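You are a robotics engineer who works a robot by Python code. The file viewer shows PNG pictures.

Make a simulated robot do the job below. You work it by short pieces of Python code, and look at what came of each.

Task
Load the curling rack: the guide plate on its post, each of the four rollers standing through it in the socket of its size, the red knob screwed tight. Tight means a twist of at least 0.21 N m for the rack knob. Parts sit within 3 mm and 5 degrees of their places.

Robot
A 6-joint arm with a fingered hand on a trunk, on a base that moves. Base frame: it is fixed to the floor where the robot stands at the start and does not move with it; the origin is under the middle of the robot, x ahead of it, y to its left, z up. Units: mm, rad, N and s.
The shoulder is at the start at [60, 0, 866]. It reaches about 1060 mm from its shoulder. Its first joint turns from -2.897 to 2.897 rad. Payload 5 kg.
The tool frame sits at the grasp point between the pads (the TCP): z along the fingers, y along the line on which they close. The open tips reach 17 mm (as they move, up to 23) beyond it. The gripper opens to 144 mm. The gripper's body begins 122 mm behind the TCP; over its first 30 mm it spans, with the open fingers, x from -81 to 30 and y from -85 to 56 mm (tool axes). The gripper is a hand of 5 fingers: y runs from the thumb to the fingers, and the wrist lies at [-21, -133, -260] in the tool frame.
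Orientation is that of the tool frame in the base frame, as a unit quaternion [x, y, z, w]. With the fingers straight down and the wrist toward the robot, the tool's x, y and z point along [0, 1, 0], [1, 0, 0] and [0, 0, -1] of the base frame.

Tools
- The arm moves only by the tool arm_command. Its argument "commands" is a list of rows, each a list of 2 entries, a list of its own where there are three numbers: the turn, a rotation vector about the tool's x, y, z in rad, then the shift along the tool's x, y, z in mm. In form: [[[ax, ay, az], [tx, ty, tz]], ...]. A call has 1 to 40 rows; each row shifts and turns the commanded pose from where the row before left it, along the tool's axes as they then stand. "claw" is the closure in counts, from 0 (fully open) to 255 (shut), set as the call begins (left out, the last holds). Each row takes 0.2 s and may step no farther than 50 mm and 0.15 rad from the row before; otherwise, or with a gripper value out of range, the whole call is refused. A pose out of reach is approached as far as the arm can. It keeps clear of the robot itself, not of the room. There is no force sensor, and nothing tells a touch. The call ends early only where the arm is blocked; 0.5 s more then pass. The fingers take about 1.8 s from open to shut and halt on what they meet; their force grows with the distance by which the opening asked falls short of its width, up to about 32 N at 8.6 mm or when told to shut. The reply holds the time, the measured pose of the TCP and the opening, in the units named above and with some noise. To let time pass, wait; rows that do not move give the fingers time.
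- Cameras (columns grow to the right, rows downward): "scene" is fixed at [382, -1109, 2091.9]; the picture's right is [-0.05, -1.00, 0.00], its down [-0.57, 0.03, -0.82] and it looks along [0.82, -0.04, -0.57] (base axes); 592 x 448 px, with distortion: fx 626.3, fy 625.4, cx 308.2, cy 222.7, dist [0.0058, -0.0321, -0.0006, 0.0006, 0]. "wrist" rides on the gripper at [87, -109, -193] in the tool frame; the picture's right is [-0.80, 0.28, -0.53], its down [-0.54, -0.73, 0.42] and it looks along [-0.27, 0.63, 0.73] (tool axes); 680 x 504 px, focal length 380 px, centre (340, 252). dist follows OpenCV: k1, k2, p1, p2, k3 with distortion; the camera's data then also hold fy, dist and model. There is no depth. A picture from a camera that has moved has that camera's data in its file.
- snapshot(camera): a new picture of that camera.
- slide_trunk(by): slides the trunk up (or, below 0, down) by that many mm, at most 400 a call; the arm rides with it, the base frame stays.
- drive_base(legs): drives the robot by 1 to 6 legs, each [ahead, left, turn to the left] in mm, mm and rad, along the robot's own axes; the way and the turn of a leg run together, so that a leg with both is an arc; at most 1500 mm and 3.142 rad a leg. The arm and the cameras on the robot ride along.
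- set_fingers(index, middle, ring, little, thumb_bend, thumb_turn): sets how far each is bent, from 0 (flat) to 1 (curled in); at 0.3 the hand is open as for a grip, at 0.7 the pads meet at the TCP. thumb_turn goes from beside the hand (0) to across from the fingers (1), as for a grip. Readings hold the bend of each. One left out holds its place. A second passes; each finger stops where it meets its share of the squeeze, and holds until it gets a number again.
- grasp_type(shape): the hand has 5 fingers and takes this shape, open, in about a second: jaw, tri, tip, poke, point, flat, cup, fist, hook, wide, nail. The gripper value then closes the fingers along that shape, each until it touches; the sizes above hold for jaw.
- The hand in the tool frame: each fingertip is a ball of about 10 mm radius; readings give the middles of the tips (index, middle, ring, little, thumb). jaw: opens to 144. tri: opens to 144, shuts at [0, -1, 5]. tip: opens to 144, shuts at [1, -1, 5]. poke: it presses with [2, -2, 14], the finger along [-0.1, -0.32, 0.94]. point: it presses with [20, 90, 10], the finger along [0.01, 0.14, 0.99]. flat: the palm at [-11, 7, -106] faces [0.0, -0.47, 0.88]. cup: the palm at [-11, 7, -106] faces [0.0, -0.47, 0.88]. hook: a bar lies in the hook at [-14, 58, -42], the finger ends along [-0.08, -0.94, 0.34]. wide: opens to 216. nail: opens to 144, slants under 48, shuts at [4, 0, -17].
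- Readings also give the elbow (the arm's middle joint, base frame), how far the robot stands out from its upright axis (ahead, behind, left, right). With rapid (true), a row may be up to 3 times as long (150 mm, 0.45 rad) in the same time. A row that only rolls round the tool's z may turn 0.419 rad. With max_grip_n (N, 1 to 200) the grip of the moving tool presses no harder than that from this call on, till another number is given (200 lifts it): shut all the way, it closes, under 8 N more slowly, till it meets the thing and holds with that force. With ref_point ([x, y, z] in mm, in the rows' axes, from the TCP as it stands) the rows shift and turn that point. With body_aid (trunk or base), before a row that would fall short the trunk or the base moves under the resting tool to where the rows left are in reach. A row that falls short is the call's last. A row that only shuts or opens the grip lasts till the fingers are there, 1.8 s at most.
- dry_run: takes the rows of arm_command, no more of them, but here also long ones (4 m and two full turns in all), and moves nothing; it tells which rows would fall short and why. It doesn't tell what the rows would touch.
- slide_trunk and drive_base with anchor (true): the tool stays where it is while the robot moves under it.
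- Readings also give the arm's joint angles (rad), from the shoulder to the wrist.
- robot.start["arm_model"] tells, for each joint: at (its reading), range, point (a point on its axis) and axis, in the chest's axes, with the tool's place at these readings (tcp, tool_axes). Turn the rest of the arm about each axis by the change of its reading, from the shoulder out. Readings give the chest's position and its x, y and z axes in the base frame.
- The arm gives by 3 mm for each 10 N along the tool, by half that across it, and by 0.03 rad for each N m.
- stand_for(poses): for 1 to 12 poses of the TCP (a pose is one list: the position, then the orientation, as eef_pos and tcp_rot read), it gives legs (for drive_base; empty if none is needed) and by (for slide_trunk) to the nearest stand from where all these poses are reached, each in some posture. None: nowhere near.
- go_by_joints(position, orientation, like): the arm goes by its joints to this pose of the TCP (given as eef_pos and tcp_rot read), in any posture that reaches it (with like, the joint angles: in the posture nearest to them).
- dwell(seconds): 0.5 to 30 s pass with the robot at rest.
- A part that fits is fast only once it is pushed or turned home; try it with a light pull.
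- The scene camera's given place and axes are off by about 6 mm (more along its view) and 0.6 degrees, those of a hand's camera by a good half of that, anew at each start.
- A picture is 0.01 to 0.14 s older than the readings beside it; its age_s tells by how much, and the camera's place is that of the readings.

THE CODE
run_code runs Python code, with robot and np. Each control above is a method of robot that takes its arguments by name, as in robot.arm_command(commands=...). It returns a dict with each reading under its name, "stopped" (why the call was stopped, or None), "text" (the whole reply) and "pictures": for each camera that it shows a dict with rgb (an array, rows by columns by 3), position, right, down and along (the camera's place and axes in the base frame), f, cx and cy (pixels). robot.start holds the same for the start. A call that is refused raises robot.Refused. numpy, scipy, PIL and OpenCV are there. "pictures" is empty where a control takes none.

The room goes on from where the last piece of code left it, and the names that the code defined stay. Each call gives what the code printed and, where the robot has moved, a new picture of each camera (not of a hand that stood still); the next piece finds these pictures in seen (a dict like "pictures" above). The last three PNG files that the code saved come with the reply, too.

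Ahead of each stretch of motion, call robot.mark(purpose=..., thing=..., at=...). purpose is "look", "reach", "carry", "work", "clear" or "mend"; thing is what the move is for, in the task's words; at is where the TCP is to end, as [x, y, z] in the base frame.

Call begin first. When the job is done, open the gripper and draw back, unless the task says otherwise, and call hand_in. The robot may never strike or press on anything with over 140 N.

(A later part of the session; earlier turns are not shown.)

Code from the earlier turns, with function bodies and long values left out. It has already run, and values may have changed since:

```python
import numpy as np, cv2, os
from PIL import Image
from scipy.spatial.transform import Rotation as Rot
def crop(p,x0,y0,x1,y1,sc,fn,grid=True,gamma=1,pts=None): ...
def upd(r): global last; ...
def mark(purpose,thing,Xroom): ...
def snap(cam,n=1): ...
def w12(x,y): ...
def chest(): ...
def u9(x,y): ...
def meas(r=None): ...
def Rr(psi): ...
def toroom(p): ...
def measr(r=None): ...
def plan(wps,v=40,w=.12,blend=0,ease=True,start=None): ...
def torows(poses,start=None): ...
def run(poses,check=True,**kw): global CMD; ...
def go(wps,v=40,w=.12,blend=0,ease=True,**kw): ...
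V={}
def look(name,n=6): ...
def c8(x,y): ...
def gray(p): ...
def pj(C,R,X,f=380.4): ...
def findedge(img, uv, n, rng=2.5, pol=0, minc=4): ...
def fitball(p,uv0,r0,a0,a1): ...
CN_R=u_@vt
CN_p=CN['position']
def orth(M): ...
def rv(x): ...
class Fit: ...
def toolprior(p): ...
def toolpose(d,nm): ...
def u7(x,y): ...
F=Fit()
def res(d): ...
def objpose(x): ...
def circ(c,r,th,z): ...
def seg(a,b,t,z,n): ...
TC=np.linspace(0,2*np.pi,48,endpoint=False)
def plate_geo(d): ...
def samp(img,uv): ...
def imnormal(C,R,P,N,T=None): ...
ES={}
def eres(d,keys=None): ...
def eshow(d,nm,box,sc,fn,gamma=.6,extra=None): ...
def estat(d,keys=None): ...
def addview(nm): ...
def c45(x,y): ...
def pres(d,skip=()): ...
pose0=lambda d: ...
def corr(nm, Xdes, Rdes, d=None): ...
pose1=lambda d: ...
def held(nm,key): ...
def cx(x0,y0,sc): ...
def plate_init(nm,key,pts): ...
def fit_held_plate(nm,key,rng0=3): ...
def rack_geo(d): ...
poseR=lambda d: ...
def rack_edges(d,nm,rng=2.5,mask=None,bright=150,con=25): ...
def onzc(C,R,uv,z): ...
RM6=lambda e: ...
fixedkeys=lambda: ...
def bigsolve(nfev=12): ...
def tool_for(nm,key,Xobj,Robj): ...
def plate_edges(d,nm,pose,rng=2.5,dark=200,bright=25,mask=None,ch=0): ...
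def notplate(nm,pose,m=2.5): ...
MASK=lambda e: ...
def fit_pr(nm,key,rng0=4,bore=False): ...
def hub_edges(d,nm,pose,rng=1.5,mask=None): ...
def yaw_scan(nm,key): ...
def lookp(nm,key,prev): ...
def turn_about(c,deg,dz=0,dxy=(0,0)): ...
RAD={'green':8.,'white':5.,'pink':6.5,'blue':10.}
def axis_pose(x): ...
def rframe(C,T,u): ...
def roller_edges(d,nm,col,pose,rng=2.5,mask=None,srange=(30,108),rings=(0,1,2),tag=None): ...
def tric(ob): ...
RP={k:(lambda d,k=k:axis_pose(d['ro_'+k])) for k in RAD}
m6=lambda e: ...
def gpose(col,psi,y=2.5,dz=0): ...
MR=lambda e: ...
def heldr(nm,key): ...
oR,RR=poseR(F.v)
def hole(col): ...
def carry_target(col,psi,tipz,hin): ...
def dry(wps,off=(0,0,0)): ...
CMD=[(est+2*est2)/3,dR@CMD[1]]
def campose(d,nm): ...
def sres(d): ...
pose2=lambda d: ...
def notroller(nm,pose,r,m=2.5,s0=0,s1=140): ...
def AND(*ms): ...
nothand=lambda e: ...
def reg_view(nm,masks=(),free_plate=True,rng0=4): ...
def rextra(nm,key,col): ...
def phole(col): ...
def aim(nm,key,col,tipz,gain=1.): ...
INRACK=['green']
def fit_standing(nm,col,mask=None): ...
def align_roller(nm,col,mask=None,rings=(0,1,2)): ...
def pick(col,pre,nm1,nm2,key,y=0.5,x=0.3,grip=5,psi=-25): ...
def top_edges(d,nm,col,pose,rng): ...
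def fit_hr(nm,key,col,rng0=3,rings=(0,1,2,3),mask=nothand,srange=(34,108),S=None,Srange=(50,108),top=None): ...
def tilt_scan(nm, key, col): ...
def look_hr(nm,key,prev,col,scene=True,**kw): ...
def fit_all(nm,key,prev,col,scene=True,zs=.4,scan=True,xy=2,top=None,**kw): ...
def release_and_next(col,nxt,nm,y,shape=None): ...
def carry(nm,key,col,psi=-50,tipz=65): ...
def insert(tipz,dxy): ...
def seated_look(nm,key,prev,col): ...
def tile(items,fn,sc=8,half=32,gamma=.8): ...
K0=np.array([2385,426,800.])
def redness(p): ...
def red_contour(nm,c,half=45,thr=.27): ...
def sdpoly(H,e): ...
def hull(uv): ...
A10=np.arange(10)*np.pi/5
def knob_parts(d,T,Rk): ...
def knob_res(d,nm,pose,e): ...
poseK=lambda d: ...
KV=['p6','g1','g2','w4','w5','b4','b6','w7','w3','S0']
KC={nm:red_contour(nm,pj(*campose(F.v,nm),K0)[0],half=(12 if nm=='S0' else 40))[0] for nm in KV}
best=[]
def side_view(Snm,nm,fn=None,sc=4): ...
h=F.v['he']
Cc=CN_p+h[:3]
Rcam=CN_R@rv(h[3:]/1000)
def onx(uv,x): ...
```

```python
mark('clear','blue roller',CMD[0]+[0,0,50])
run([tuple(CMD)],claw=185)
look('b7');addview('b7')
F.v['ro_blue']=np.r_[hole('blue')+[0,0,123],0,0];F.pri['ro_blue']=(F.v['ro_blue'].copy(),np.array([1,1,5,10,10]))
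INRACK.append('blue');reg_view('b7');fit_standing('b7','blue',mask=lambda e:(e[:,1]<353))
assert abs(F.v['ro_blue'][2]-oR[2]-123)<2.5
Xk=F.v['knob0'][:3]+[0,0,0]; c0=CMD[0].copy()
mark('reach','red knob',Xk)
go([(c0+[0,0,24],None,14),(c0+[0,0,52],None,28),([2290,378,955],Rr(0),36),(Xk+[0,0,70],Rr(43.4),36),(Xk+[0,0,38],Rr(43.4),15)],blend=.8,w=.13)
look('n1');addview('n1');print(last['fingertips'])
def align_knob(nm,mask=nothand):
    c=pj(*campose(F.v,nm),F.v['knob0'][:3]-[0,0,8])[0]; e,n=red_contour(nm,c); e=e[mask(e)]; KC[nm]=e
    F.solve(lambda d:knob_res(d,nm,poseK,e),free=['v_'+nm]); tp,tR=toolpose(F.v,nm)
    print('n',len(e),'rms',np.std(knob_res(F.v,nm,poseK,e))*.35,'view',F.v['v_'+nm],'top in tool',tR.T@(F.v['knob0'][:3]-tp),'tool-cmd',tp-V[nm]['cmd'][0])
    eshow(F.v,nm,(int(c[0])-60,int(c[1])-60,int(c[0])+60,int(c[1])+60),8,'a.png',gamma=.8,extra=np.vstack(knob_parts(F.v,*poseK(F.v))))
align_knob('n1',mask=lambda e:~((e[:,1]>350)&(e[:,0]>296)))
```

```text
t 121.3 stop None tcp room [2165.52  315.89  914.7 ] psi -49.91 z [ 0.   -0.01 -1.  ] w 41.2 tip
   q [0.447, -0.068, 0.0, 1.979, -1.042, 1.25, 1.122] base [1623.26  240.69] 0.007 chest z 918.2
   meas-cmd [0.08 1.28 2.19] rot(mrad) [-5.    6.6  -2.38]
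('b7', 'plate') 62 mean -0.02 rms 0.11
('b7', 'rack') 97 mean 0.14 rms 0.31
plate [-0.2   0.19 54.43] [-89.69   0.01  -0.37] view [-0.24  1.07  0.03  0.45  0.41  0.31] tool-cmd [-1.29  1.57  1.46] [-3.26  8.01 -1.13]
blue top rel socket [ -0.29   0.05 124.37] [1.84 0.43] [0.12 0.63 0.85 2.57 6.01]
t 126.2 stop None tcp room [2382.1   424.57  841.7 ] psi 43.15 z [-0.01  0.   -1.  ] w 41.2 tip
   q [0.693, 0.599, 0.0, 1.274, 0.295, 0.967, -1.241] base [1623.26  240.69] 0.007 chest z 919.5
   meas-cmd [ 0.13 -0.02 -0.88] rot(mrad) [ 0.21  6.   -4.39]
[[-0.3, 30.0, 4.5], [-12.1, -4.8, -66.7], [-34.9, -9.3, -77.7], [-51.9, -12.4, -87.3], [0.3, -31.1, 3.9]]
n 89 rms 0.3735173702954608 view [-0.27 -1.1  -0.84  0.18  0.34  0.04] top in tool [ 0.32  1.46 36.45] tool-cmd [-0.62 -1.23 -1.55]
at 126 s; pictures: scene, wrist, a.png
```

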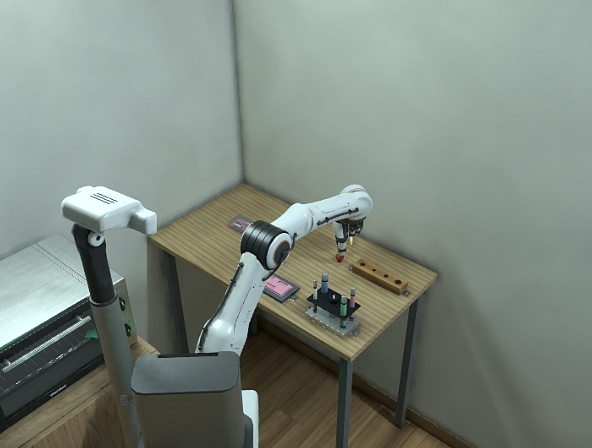

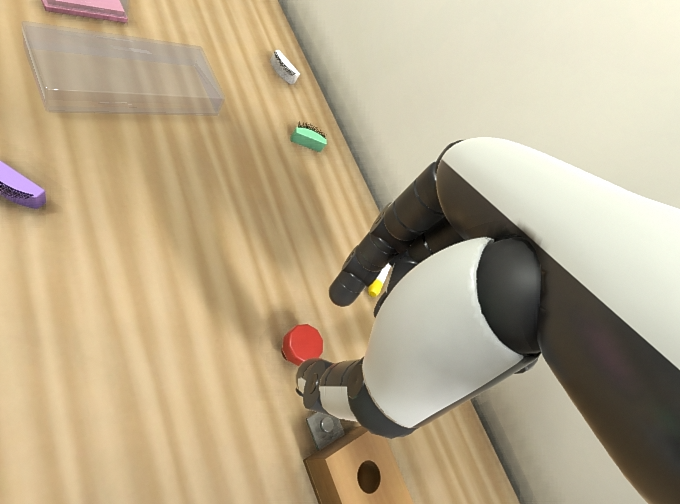

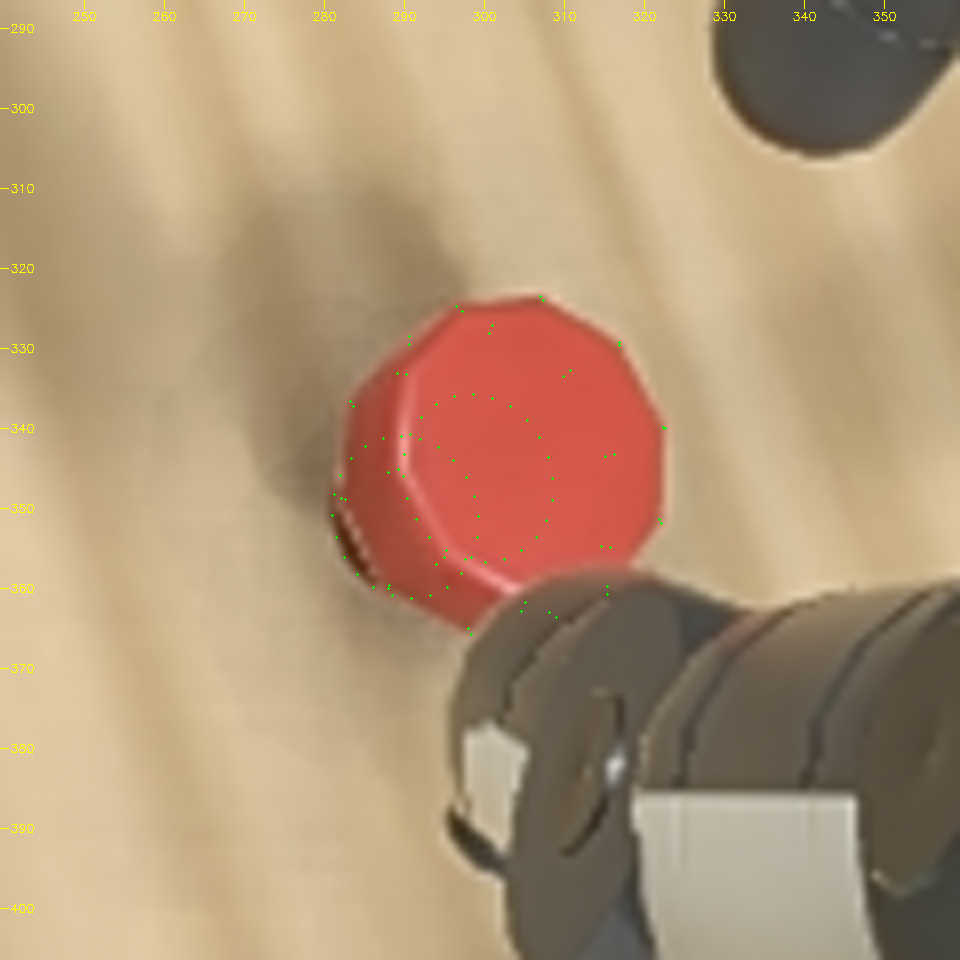

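```python
Rk_=Rr(43.4); X,R=corr('n1',F.v['knob0'][:3]-Rk_@[0.2,-0.8,0.0],Rk_)
go([(X+[0,0,16],R,12),(X+[0,0,-.3],R,8)])
look('n2');addview('n2');align_knob('n2',mask=lambda e:~((e[:,1]>352)&(e[:,0]>296)))
tp,tR=toolpose(F.v,'n2');hin=tR.T@(F.v['knob0'][:3]-tp)
assert np.abs(hin-[0.2,-.8,0]).max()<2
run([tuple(CMD)],claw=255,max_grip_n=6);print(last['fingertips'])
look('n3');addview('n3');V['n3']['tp']=(tp,tR)
crop(V['n3'],290,285,380,375,10,'b.png',gamma=.7)
```

```text
t 127.8 stop None tcp room [2383.06  425.44  805.9 ] psi 43.47 z [ 0. -0. -1.] w 41.2 tip
   q [0.693, 0.627, 0.0, 1.321, 0.365, 0.888, -1.286] base [1623.26  240.69] 0.007 chest z 919.5
   meas-cmd [-0.25 -0.78  0.07] rot(mrad) [-0.23  4.38 -2.79]
n 112 rms 0.366934607480916 view [-0.55 -0.53 -0.57  0.28  0.06 -0.05] top in tool [ 0.26 -0.16  0.69] tool-cmd [-1.04 -1.71 -0.56]
t 129.3 stop None tcp room [2382.98  425.38  805.9 ] psi 43.47 z [ 0. -0. -1.] w 23.5 tip
   q [0.693, 0.627, 0.0, 1.323, 0.365, 0.887, -1.286] base [1623.26  240.69] 0.007 chest z 919.5
   meas-cmd [-0.32 -0.85  0.07] rot(mrad) [-0.29  2.38 -2.79]
[[1.1, 22.9, 5.8], [-12.0, -5.3, -73.6], [-35.2, -10.9, -85.1], [-50.2, -9.5, -93.8], [0.1, -21.1, 3.2]]
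at 129 s; pictures: scene, wrist, a.png, b.png
```

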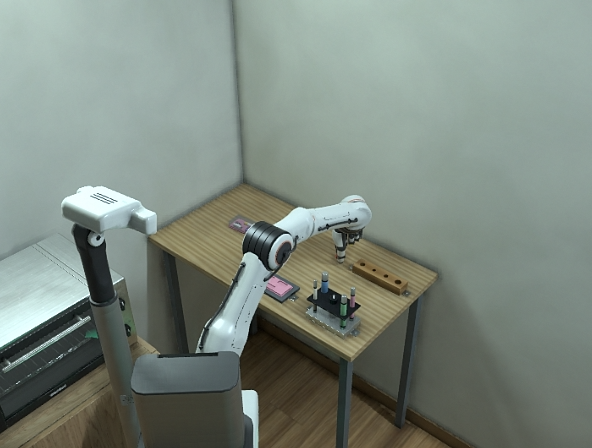

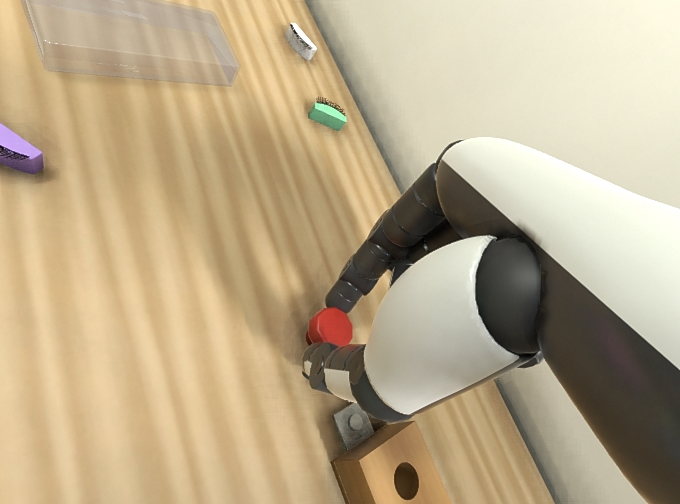

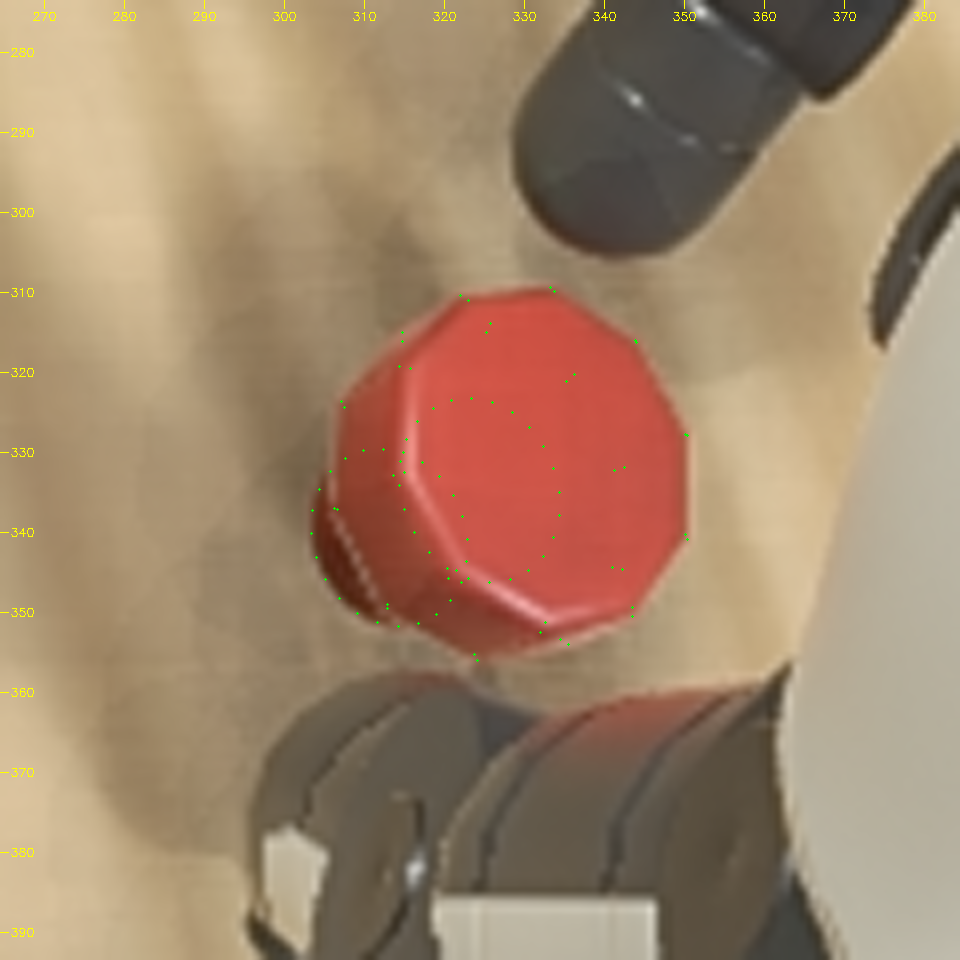

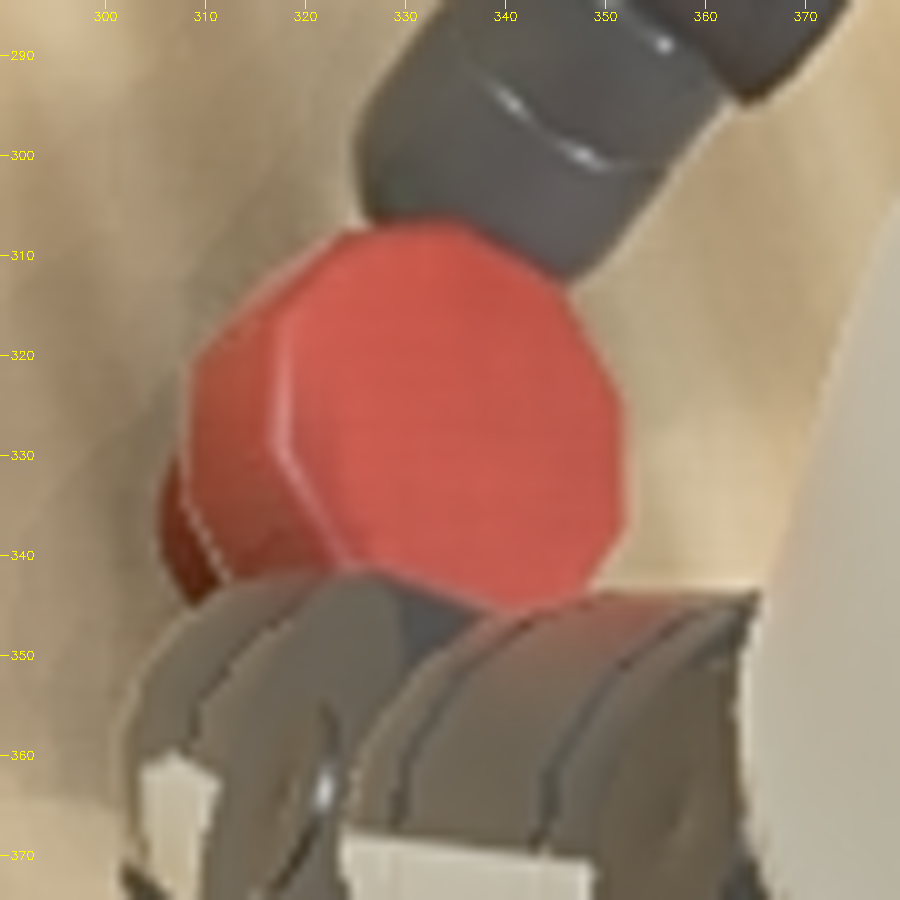

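```python
def heldk(nm,key):
    def f(d):
        tp,tR=toolpose(d,nm); x=d[key]; return tp+tR@x[:3], tR@rv([x[3]/1000,x[4]/1000,0])@np.diag([1,-1,-1.])@rv([0,0,np.radians(x[5])])
    return f
def fit_hk(nm,key,mask):
    c=pj(*campose(F.v,nm),heldk(nm,key)(F.v)[0])[0]; e,n=red_contour(nm,c,half=40); e=e[mask(e)]; KC[nm]=e
    F.solve(lambda d:knob_res(d,nm,heldk(nm,key),e),free=[key]); T,Rk=heldk(nm,key)(F.v)
    print('n',len(e),'rms %.2f'%(np.std(knob_res(F.v,nm,heldk(nm,key),e))*.35),'held',F.v[key],F.sd[key],'\n top',T-oR,'bottom',T-25*Rk[:,2]-oR,'axis',Rk[:2,2]*1000,'yaw',np.degrees(np.arctan2(Rk[1,0],Rk[0,0])))
MK=lambda e:(e[:,1]<339.5)|((e[:,0]<308)&(e[:,1]<343.5))
# yaw of the knob in the hand
Rk0=poseK(F.v)[1]; M=np.diag([1,-1,-1.])@tR.T@Rk0; yw=np.degrees(np.arctan2(M[1,0],M[0,0]))
F.add('hn3',[0.3,1.5,.5,0,0,yw],[2,2,.3,40,40,10]);fit_hk('n3','hn3',MK)
Rt=Rr(43.4);Xt=oR+[0,0,82+25+9]-Rt@F.v['hn3'][:3]
mark('carry','red knob',Xt-[0,0,10]);c0=CMD[0].copy()
X2=Xt-[-1,-1,0.5]
go([(c0+[0,0,12],None,10),(c0+[0,0,50],None,28),([2270,350,968],None,38),(X2+[0,0,50],None,36),(X2+[0,0,18],None,16),(X2,None,8)],blend=.8)
print(last['fingertips'])
look('n4');addview('n4');V['Sn4']=toroom(snap('scene',6))
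Image.fromarray(V['n4']['rgb'][200:504,150:480]).resize((1320,1216),Image.LANCZOS).save('a.png')
crop(V['Sn4'],295,255,370,340,11,'b.png',gamma=.6)
```

```text
n 89 rms 0.66 held [  -0.04    2.09    0.45    3.93   -9.43 -108.48] [ 0.14  0.21  0.26 10.52  6.36  0.85] 
 top [242.62 161.01   5.22] bottom [242.73 160.78 -19.78] axis [-4.14  9.21] yaw 24.990331080796324
t 134.0 stop None tcp room [2139.15  264.74  917.4 ] psi 43.47 z [-0. -0. -1.] w 24.7 tip
   q [1.052, -0.08, 0.0, 1.981, 0.347, 1.178, -1.689] base [1623.26  240.69] 0.007 chest z 919.0
   meas-cmd [-1.49  0.24  1.85] rot(mrad) [-2.16  6.45 -2.8 ]
[[1.1, 22.9, 5.8], [-12.1, -3.7, -82.4], [-35.8, -6.7, -92.5], [-52.4, -7.5, -99.8], [0.1, -21.1, 3.2]]
at 134 s; pictures: scene, wrist, a.png, b.png
```

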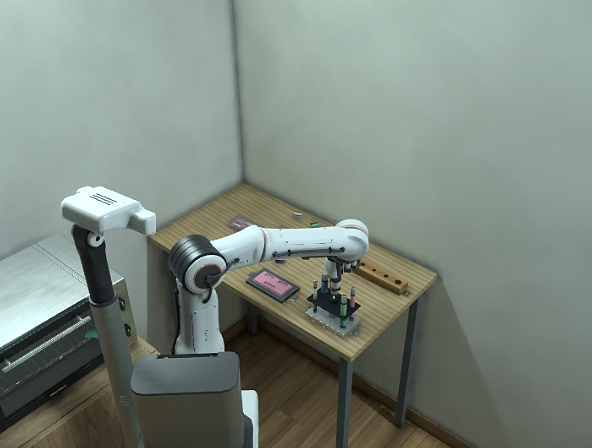

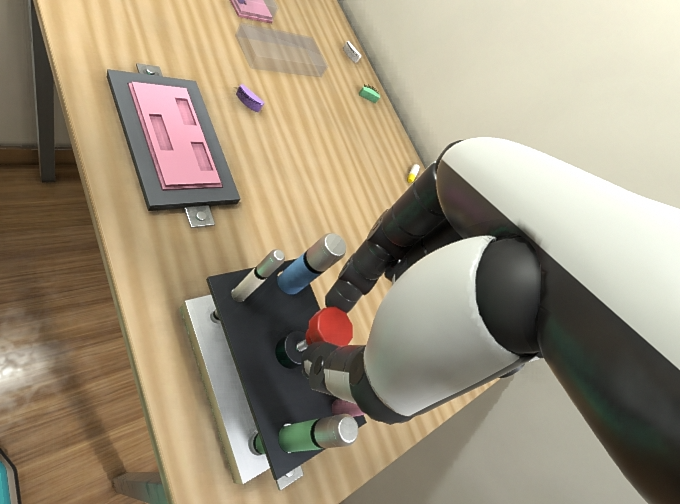

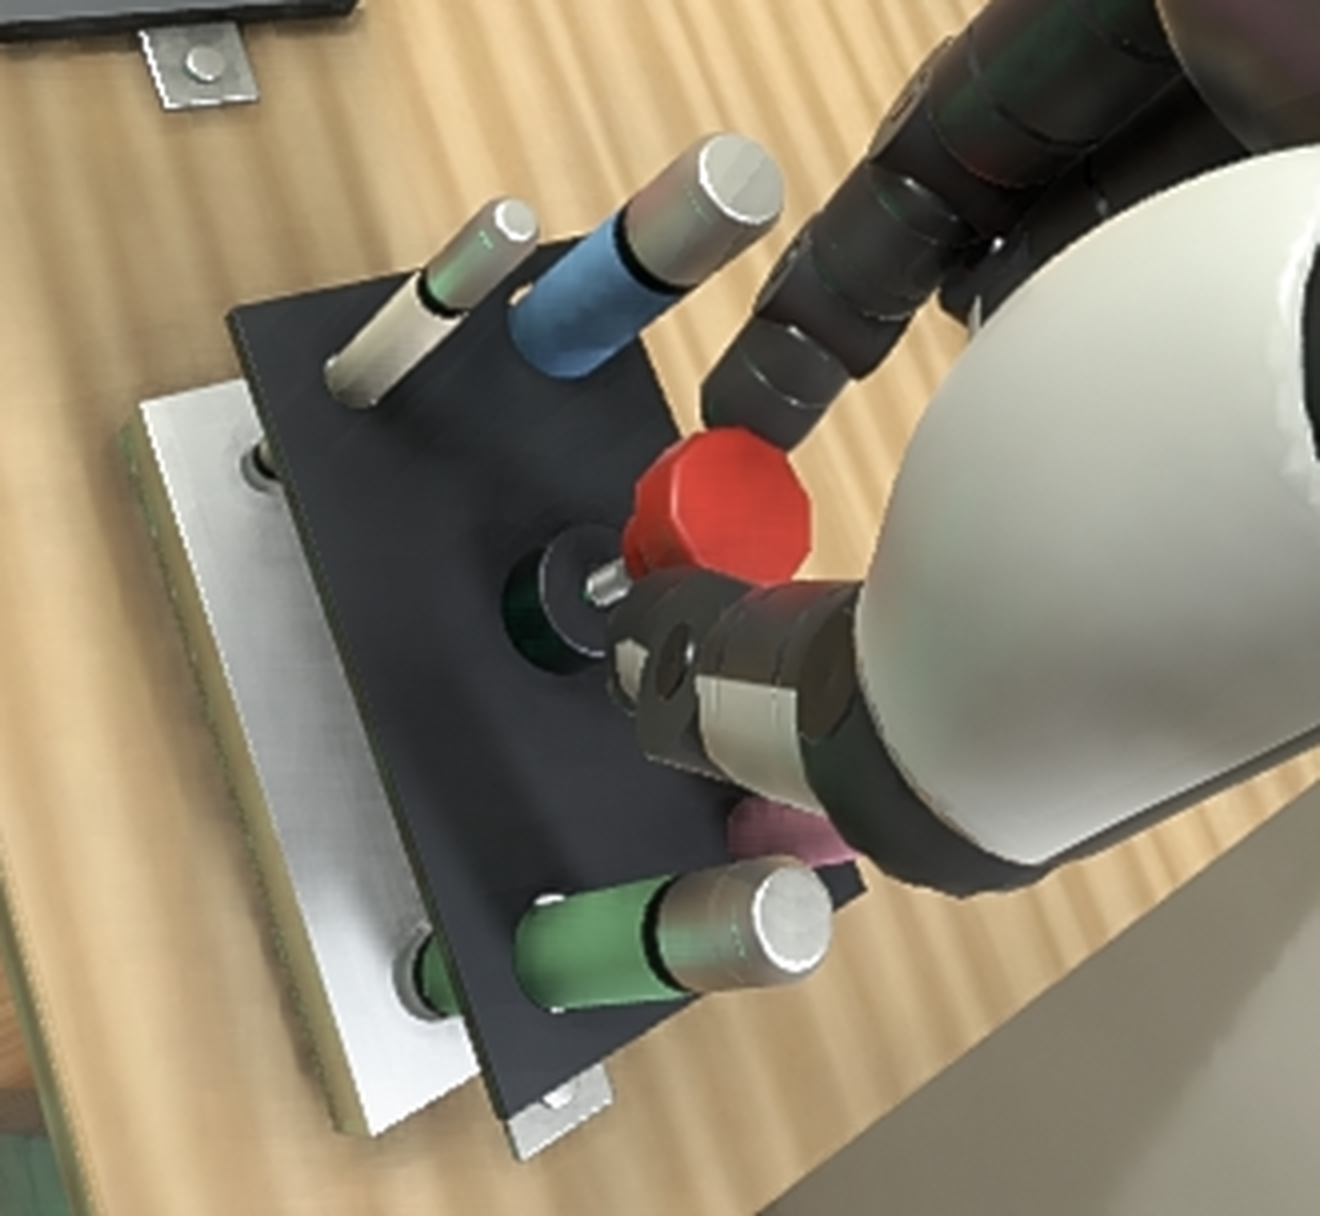

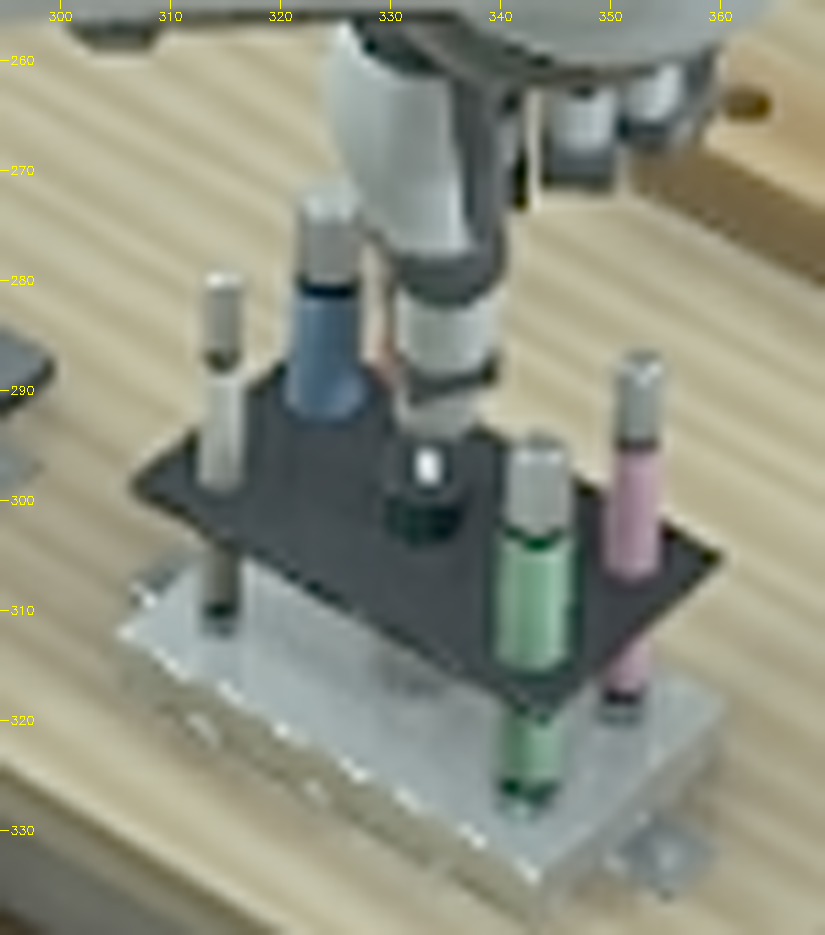

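```python
def notknob(nm,key,m=3):
    h_=cv2.convexHull(pj(*campose(F.v,nm),np.vstack(knob_parts(F.v,*heldk(nm,key)(F.v)))).astype(np.float32))
    return lambda e:np.array([cv2.pointPolygonTest(h_,(float(a),float(b)),True)<-m for a,b in e])
def notroller2(nm,col,m=3):
    return notroller(nm,RP[col],RAD[col]+1,m,0,130)
def reg_k(nm,key,rng0=4):
    for it in range(3):
        rg=[rng0,2,1.2][it]
        mk=AND(nothand,notknob(nm,key),*[notroller(nm,RP[k],RAD[k]+1,3,0,72) for k in RAD])
        plate_edges(F.v,nm,pose2,rng=rg,mask=mk)
        rack_edges(F.v,nm,rng=rg,mask=AND(mk,notplate(nm,pose2,2.),*[notroller(nm,RP[k],RAD[k],1,0,125) for k in RAD]),bright=110,con=20)
        ks=[(nm,'plate'),(nm,'rack')]
        F.solve(lambda d:eres(d,ks),free=['v_'+nm,'plate2'],nfev=8)
    tp,tR=toolpose(F.v,nm)
    print('edges',[(int(ES[k]['ok'].sum()),round(float(np.std(eres(F.v,[k]))*.35),2)) for k in ks],'plate',F.v['plate2'][:3]-oR,F.v['plate2'][3:],'view',F.v['v_'+nm],'\n tool',tp-oR,'tool-cmd',tp-V[nm]['cmd'][0],1000*Rot.from_matrix(tR@V[nm]['cmd'][1].T).as_rotvec())
F.pri['plate2']=(np.r_[oR+[-.15,0,53.8],-89.65,0,0],np.array([.25,.25,.3,1,2,2]))
F.add('hn4',F.v['hn3'],[2,2,.3,30,30,10])
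reg_k('n4','hn4');fit_hk('n4','hn4',MK)
def kshow(nm,key,fn='a.png',box=(265,290,375,385),sc=10):
    ex=np.vstack(list(knob_parts(F.v,*heldk(nm,key)(F.v)))+[oR+circ((0,0),r,TC[::3],z)[0] for r,z in ((2.9,70.7),(2.9,82),(12,70.7))])
    eshow(F.v,nm,box,sc,fn,gamma=.6,extra=ex)
    im=np.array(Image.open(fn))
    for u,v in KC[nm]: cv2.circle(im,(int((u-box[0]+.5)*sc),int((v-box[1]+.5)*sc)),1,(255,255,0),-1)
    Image.fromarray(im).save(fn)
kshow('n4','hn4');eshow(F.v,'n4',(170,220,400,504),4,'b.png',gamma=.6)
```

```text
edges [(73, 0.11), (64, 0.15)] plate [-0.19  0.11 53.99] [-89.82   0.19  -0.31] view [ 0.04 -0.34  0.38  0.27  0.22 -0.78] 
 tool [ -1.47  -0.77 118.2 ] tool-cmd [-0.92 -0.35  2.25] [-2.5   7.06 -2.37]
n 90 rms 0.28 held [   0.29    1.95   -0.18  -13.22   11.27 -107.15] [ 0.14  0.21  0.27 10.31  5.83  0.86] 
 top [ -0.26   0.79 118.38] bottom [-0.23  1.16 93.38] axis [ -1.15 -14.94] yaw 26.344392662077386
at 134 s; pictures: a.png, b.png
```

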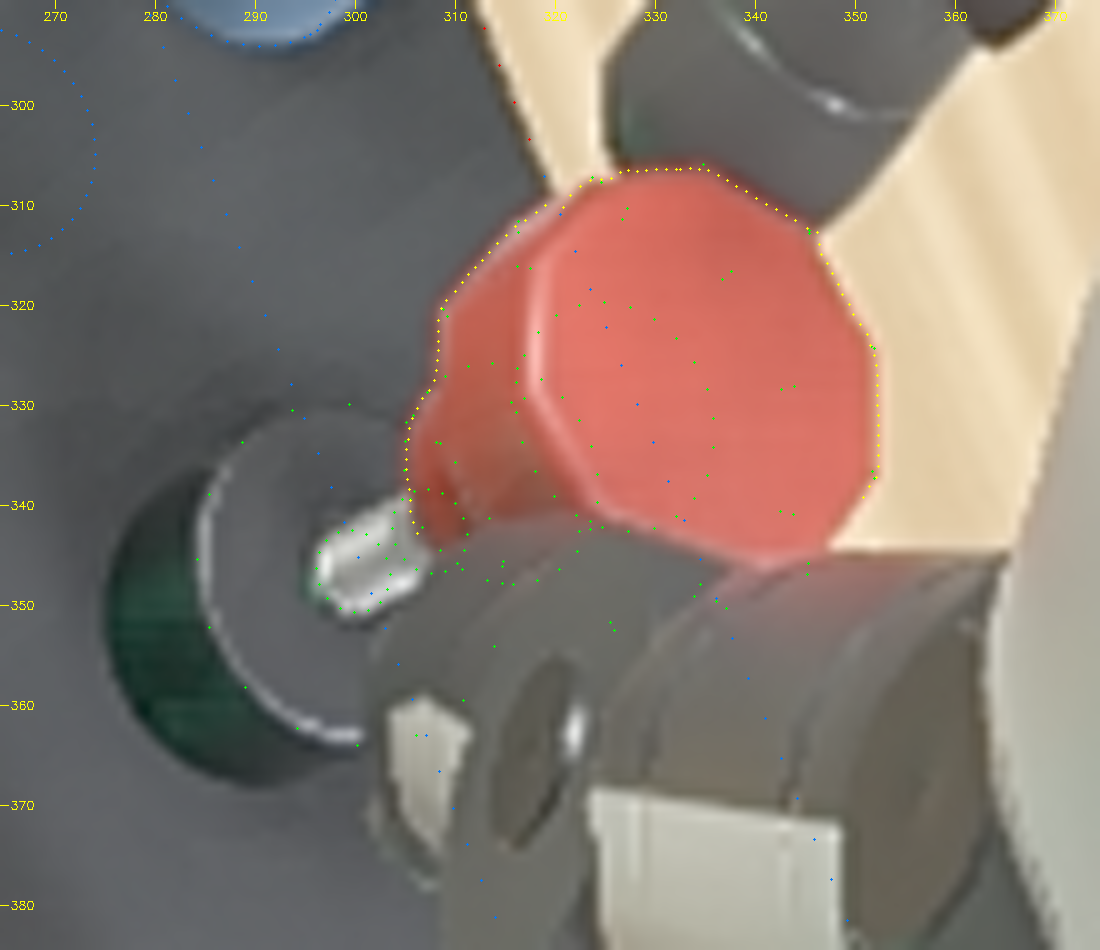

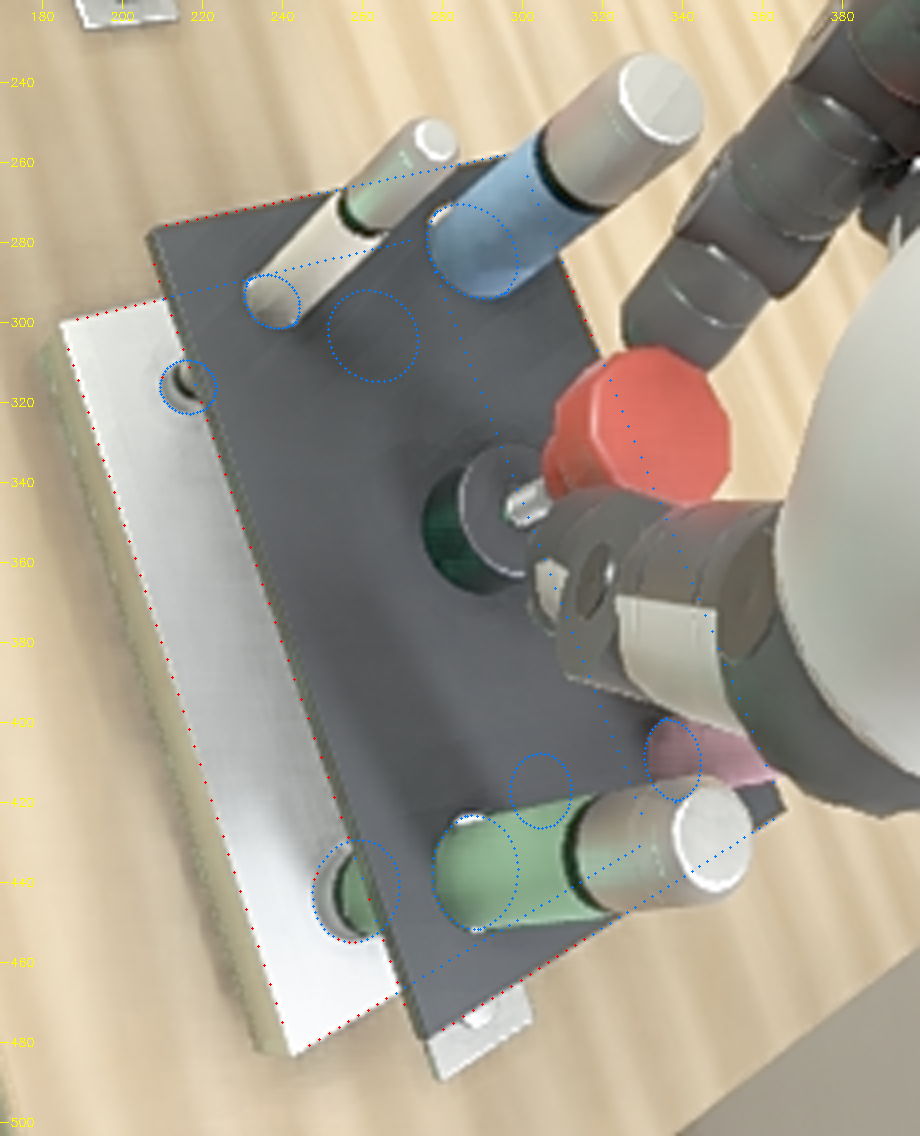

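```python
def lookk(nm,key,prev,zs=.3,mask=None,sig=None,yaw=None):
    look(nm);addview(nm);x=F.v[prev].copy()
    if yaw is not None: x[5]=yaw
    F.add(key,x,sig or [2,2,zs,20,20,10]);reg_k(nm,key);fit_hk(nm,key,mask or MK);print(last['fingertips']);kshow(nm,key)
dR=rv([.006,-.004,0]) 
X=CMD[0]+[0.2,-1.05,-9.6]
go([(X+[0,0,4],dR@CMD[1],4),(X,dR@CMD[1],3)])
lookk('n5','hn5','hn4')
```

```text
t 135.5 stop None tcp room [2140.44  261.85  906.1 ] psi 43.8 z [ 0.01  0.   -1.  ] w 24.7 tip
   q [1.061, -0.073, 0.0, 2.004, 0.379, 1.154, -1.716] base [1623.26  240.69] 0.007 chest z 919.0
   meas-cmd [-0.4  -1.59  0.15] rot(mrad) [-4.45  2.31  2.87]
edges [(70, 0.11), (66, 0.14)] plate [-0.17  0.15 53.95] [-89.78   0.32  -0.19] view [ 0.07  0.15  0.76  0.8   0.17 -1.77] 
 tool [ -1.18  -1.69 107.53] tool-cmd [-0.84 -0.22  1.18] [-3.1   5.04 -1.33]
n 90 rms 0.22 held [   0.63    1.62   -0.7   -13.     11.9  -108.78] [0.14 0.21 0.26 8.97 5.56 0.83] 
 top [ -0.45  -0.12 108.24] bottom [-0.28  0.4  83.25] axis [ -6.57 -20.63] yaw 24.76979960223526
[[1.1, 22.9, 5.8], [-12.1, -3.7, -82.4], [-35.8, -6.7, -92.5], [-52.4, -7.5, -99.8], [0.1, -21.1, 3.2]]
at 135 s; pictures: scene, wrist, a.png
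```

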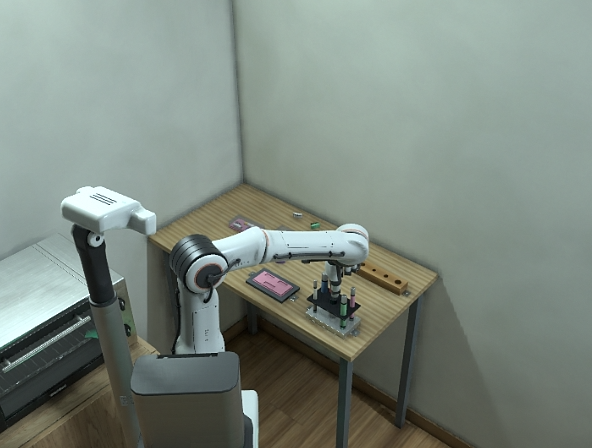

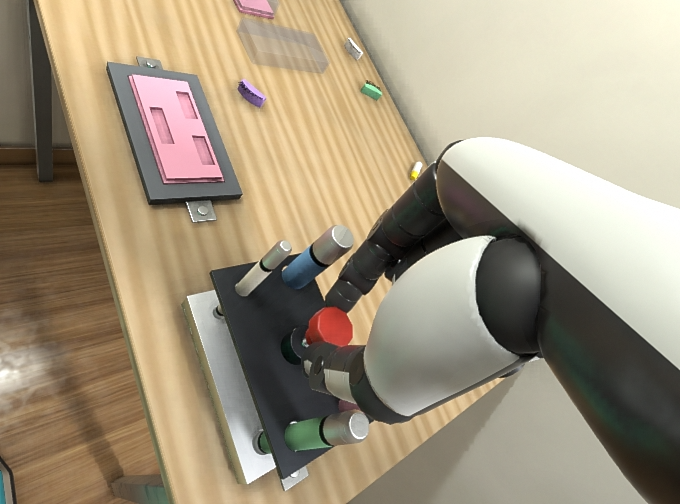

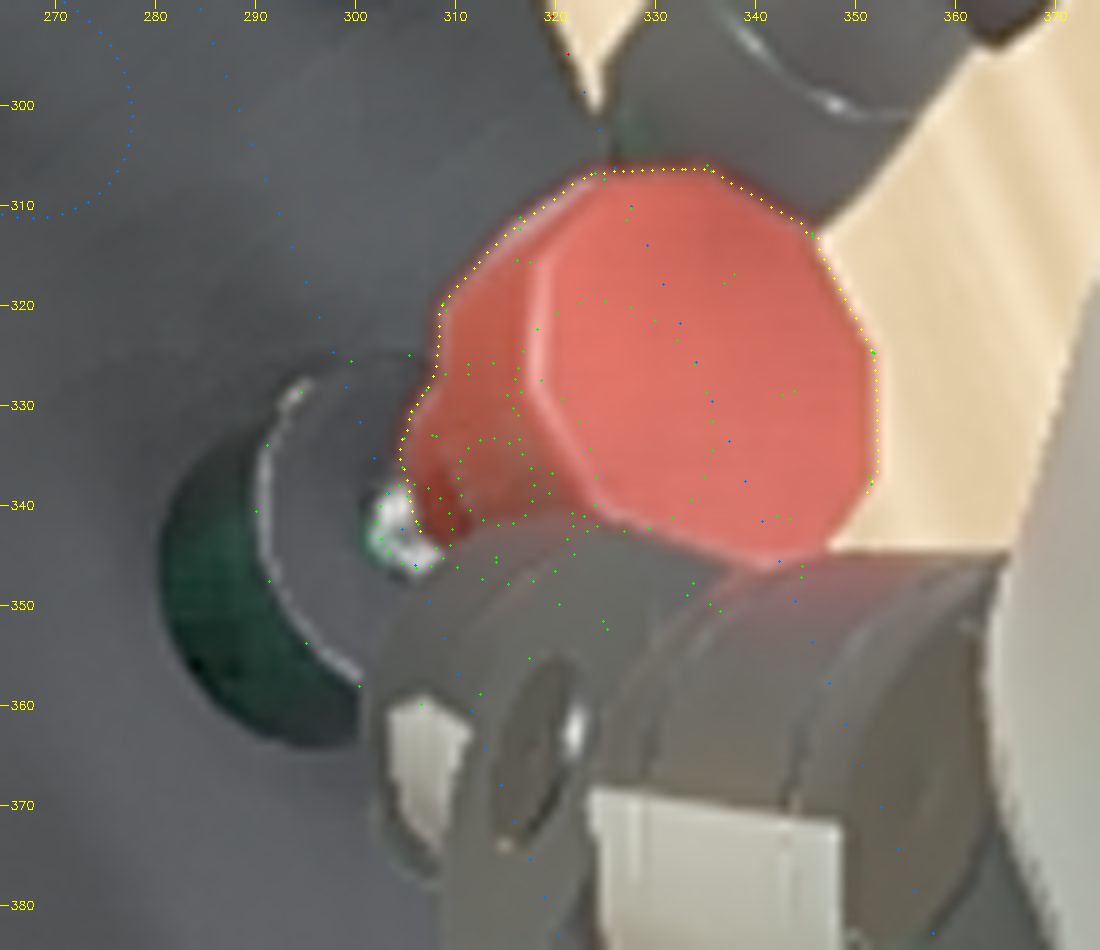

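```python
go([(CMD[0]+[0,-.3,-1],None,1),(CMD[0]+[0,-.3,-4.2],None,1.2)],ease=False)
F.v['hn5'][2]=0.3
lookk('n6','hn6','hn5')
```

```text
t 136.8 stop None tcp room [2140.47  264.19  904.3 ] psi 43.8 z [ 0.01  0.   -1.  ] w 25.0 tip
   q [1.061, -0.072, 0.0, 2.011, 0.386, 1.147, -1.721] base [1623.26  240.69] 0.007 chest z 919.0
   meas-cmd [-0.37  1.04  2.55] rot(mrad) [-2.39  4.24  2.89]
edges [(70, 0.12), (66, 0.15)] plate [-0.19  0.13 54.01] [-89.76   0.47  -0.38] view [-0.14 -1.02 -0.38  0.37  0.26 -1.93] 
 tool [ -1.39  -1.8  104.18] tool-cmd [-1.05 -0.04  2.03] [-1.66  5.16 -0.71]
n 88 rms 0.18 held [   0.36    1.07   -0.15  -38.35   22.62 -106.88] [0.14 0.21 0.27 8.95 5.53 0.77] 
 top [ -0.87  -0.8  104.34] bottom [-0.43  0.38 79.37] axis [-17.4  -47.31] yaw 26.67511836427971
[[1.0, 21.4, 5.6], [-12.1, -3.7, -82.4], [-36.0, -6.9, -93.2], [-52.7, -7.4, -99.1], [-0.3, -22.2, 3.8]]
at 137 s; pictures: scene, wrist, a.png
```

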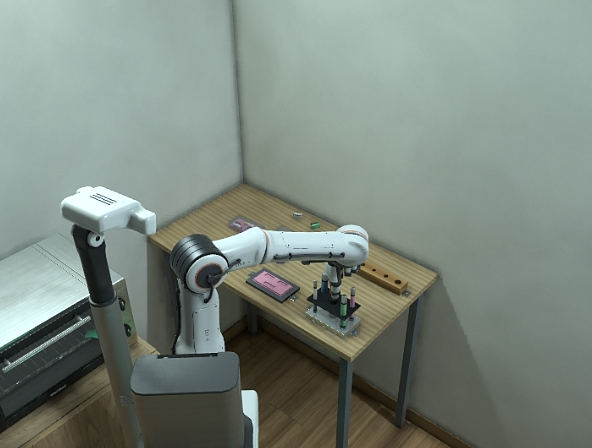

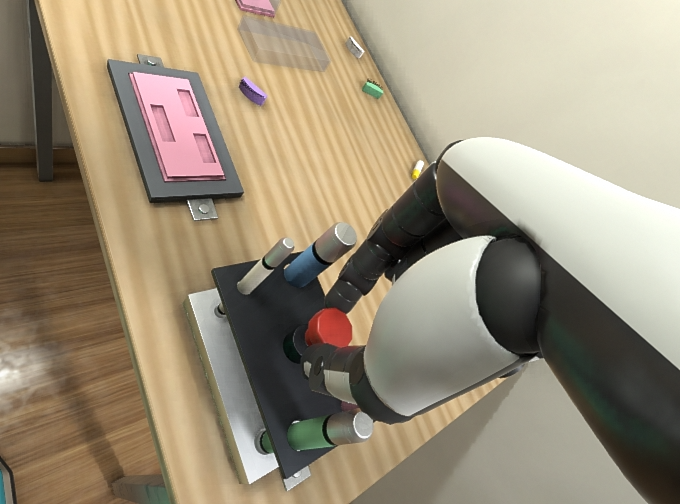

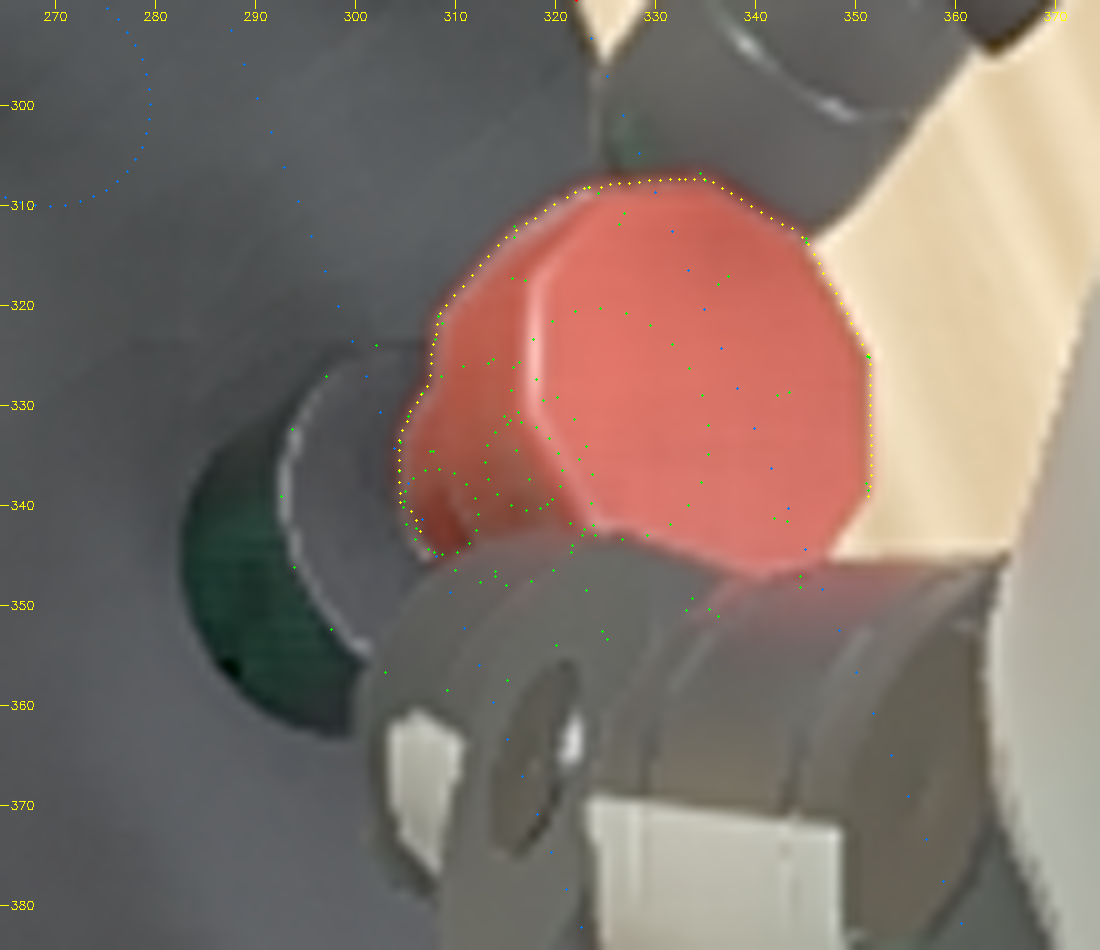

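```python
go([(CMD[0]+[.6,.9,-2],None,1)],ease=False)
F.v['hn6'][2]=0.2
lookk('n7','hn7','hn6')
```

```text
t 137.7 stop None tcp room [2140.12  262.79  902.1 ] psi 43.8 z [ 0.01  0.   -1.  ] w 25.0 tip
   q [1.059, -0.07, 0.0, 2.014, 0.389, 1.14, -1.723] base [1623.26  240.69] 0.007 chest z 919.0
   meas-cmd [-1.31 -1.26  2.35] rot(mrad) [-2.39  4.24  2.89]
edges [(70, 0.13), (68, 0.17)] plate [-0.17  0.14 53.97] [-89.72   0.31  -0.5 ] view [-0.31  0.51 -0.15  1.02  0.29 -2.17] 
 tool [ -1.41  -1.57 101.86] tool-cmd [-1.66 -0.71  1.71] [-1.22  5.18 -0.79]
n 89 rms 0.17 held [   0.4     0.93   -0.3   -40.87   31.07 -106.72] [0.14 0.21 0.26 8.5  5.52 0.8 ] 
 top [ -1.02  -0.64 102.17] bottom [-0.68  0.75 77.21] axis [-13.37 -55.59] yaw 26.82677711938235
[[1.0, 21.4, 5.6], [-12.1, -3.7, -82.4], [-36.0, -6.9, -93.2], [-52.7, -7.4, -99.1], [-0.3, -22.2, 3.8]]
at 138 s; pictures: scene, wrist, a.png
```

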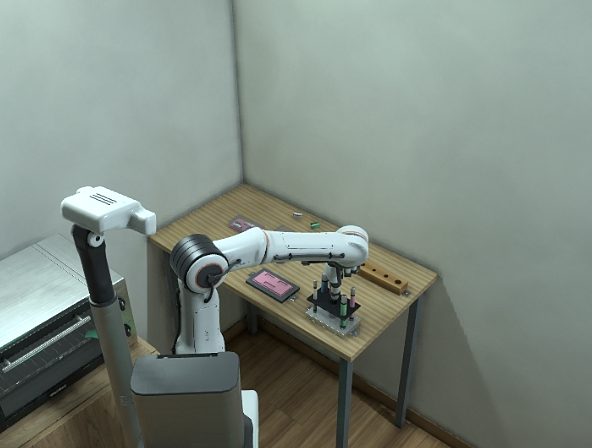

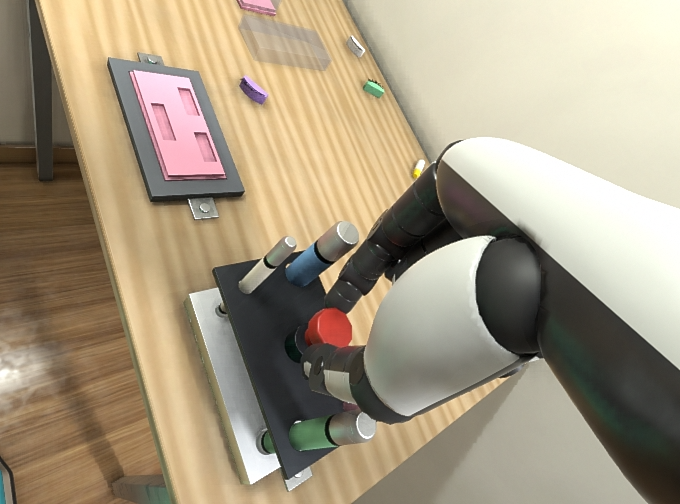

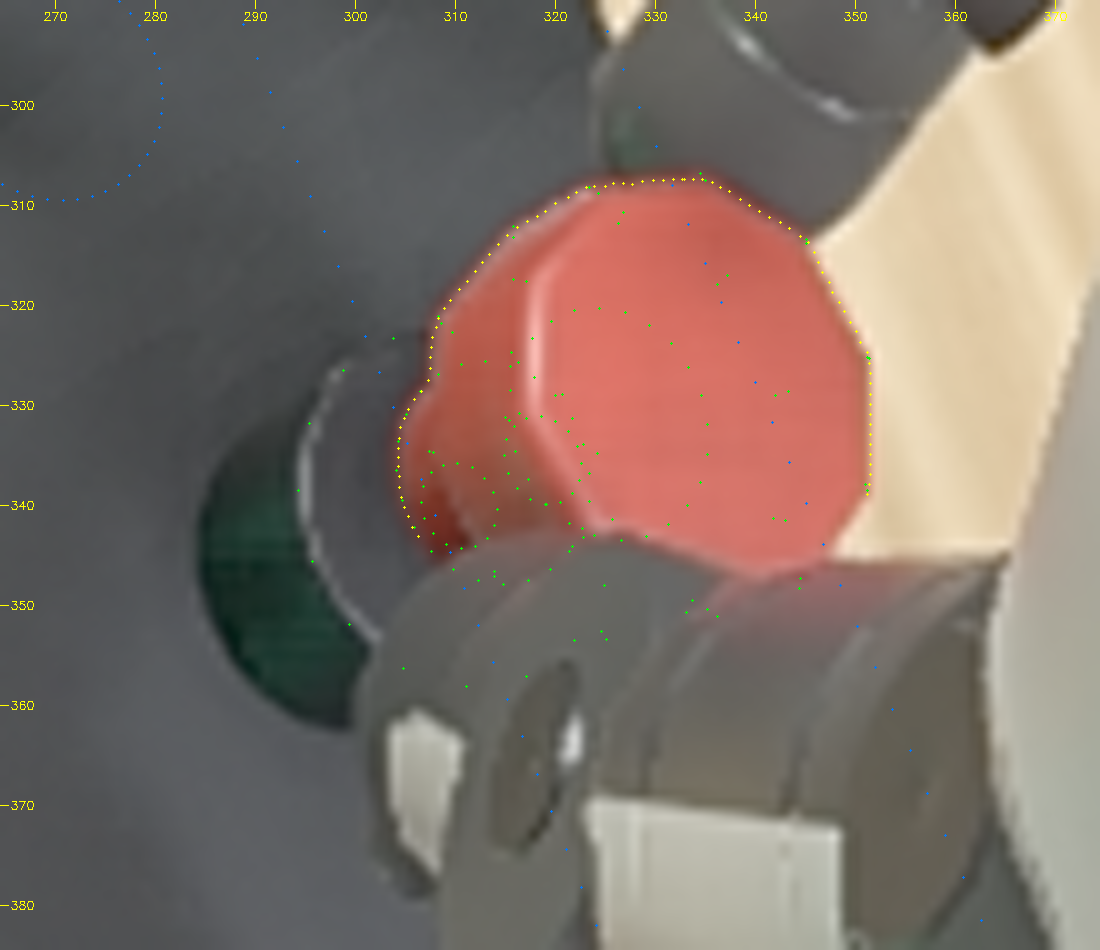

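```python
go([(CMD[0]+[.6,.7,-3.2],None,1)],ease=False)
F.v['hn7'][2]=0.2
lookk('n8','hn8','hn7')
```

```text
t 138.7 stop None tcp room [2140.65  263.54  900.5 ] psi 43.8 z [ 0.01  0.   -1.  ] w 26.5 tip
   q [1.058, -0.066, 0.0, 2.014, 0.393, 1.134, -1.721] base [1623.18  240.62] 0.007 chest z 919.1
   meas-cmd [-1.39 -1.21  3.95] rot(mrad) [-4.45  2.31  2.87]
edges [(69, 0.13), (68, 0.19)] plate [-0.27  0.18 54.01] [-89.73   0.41  -0.63] view [-0.51  0.25 -0.5   0.96  0.49 -2.13] 
 tool [ -0.97  -0.91 100.61] tool-cmd [-1.82 -0.74  3.67] [-3.63  3.58 -0.86]
n 88 rms 0.16 held [   1.18    0.33   -0.35  -34.31    9.52 -106.42] [0.14 0.21 0.27 9.13 5.5  0.79] 
 top [ -1.55   0.18 100.96] bottom [-0.92  1.01 75.99] axis [-25.08 -33.07] yaw 27.145254408451304
[[1.0, 21.4, 5.6], [-12.1, -3.7, -82.4], [-36.0, -6.9, -93.2], [-52.7, -7.4, -99.1], [1.2, -21.6, 4.2]]
at 139 s; pictures: scene, wrist, a.png
```

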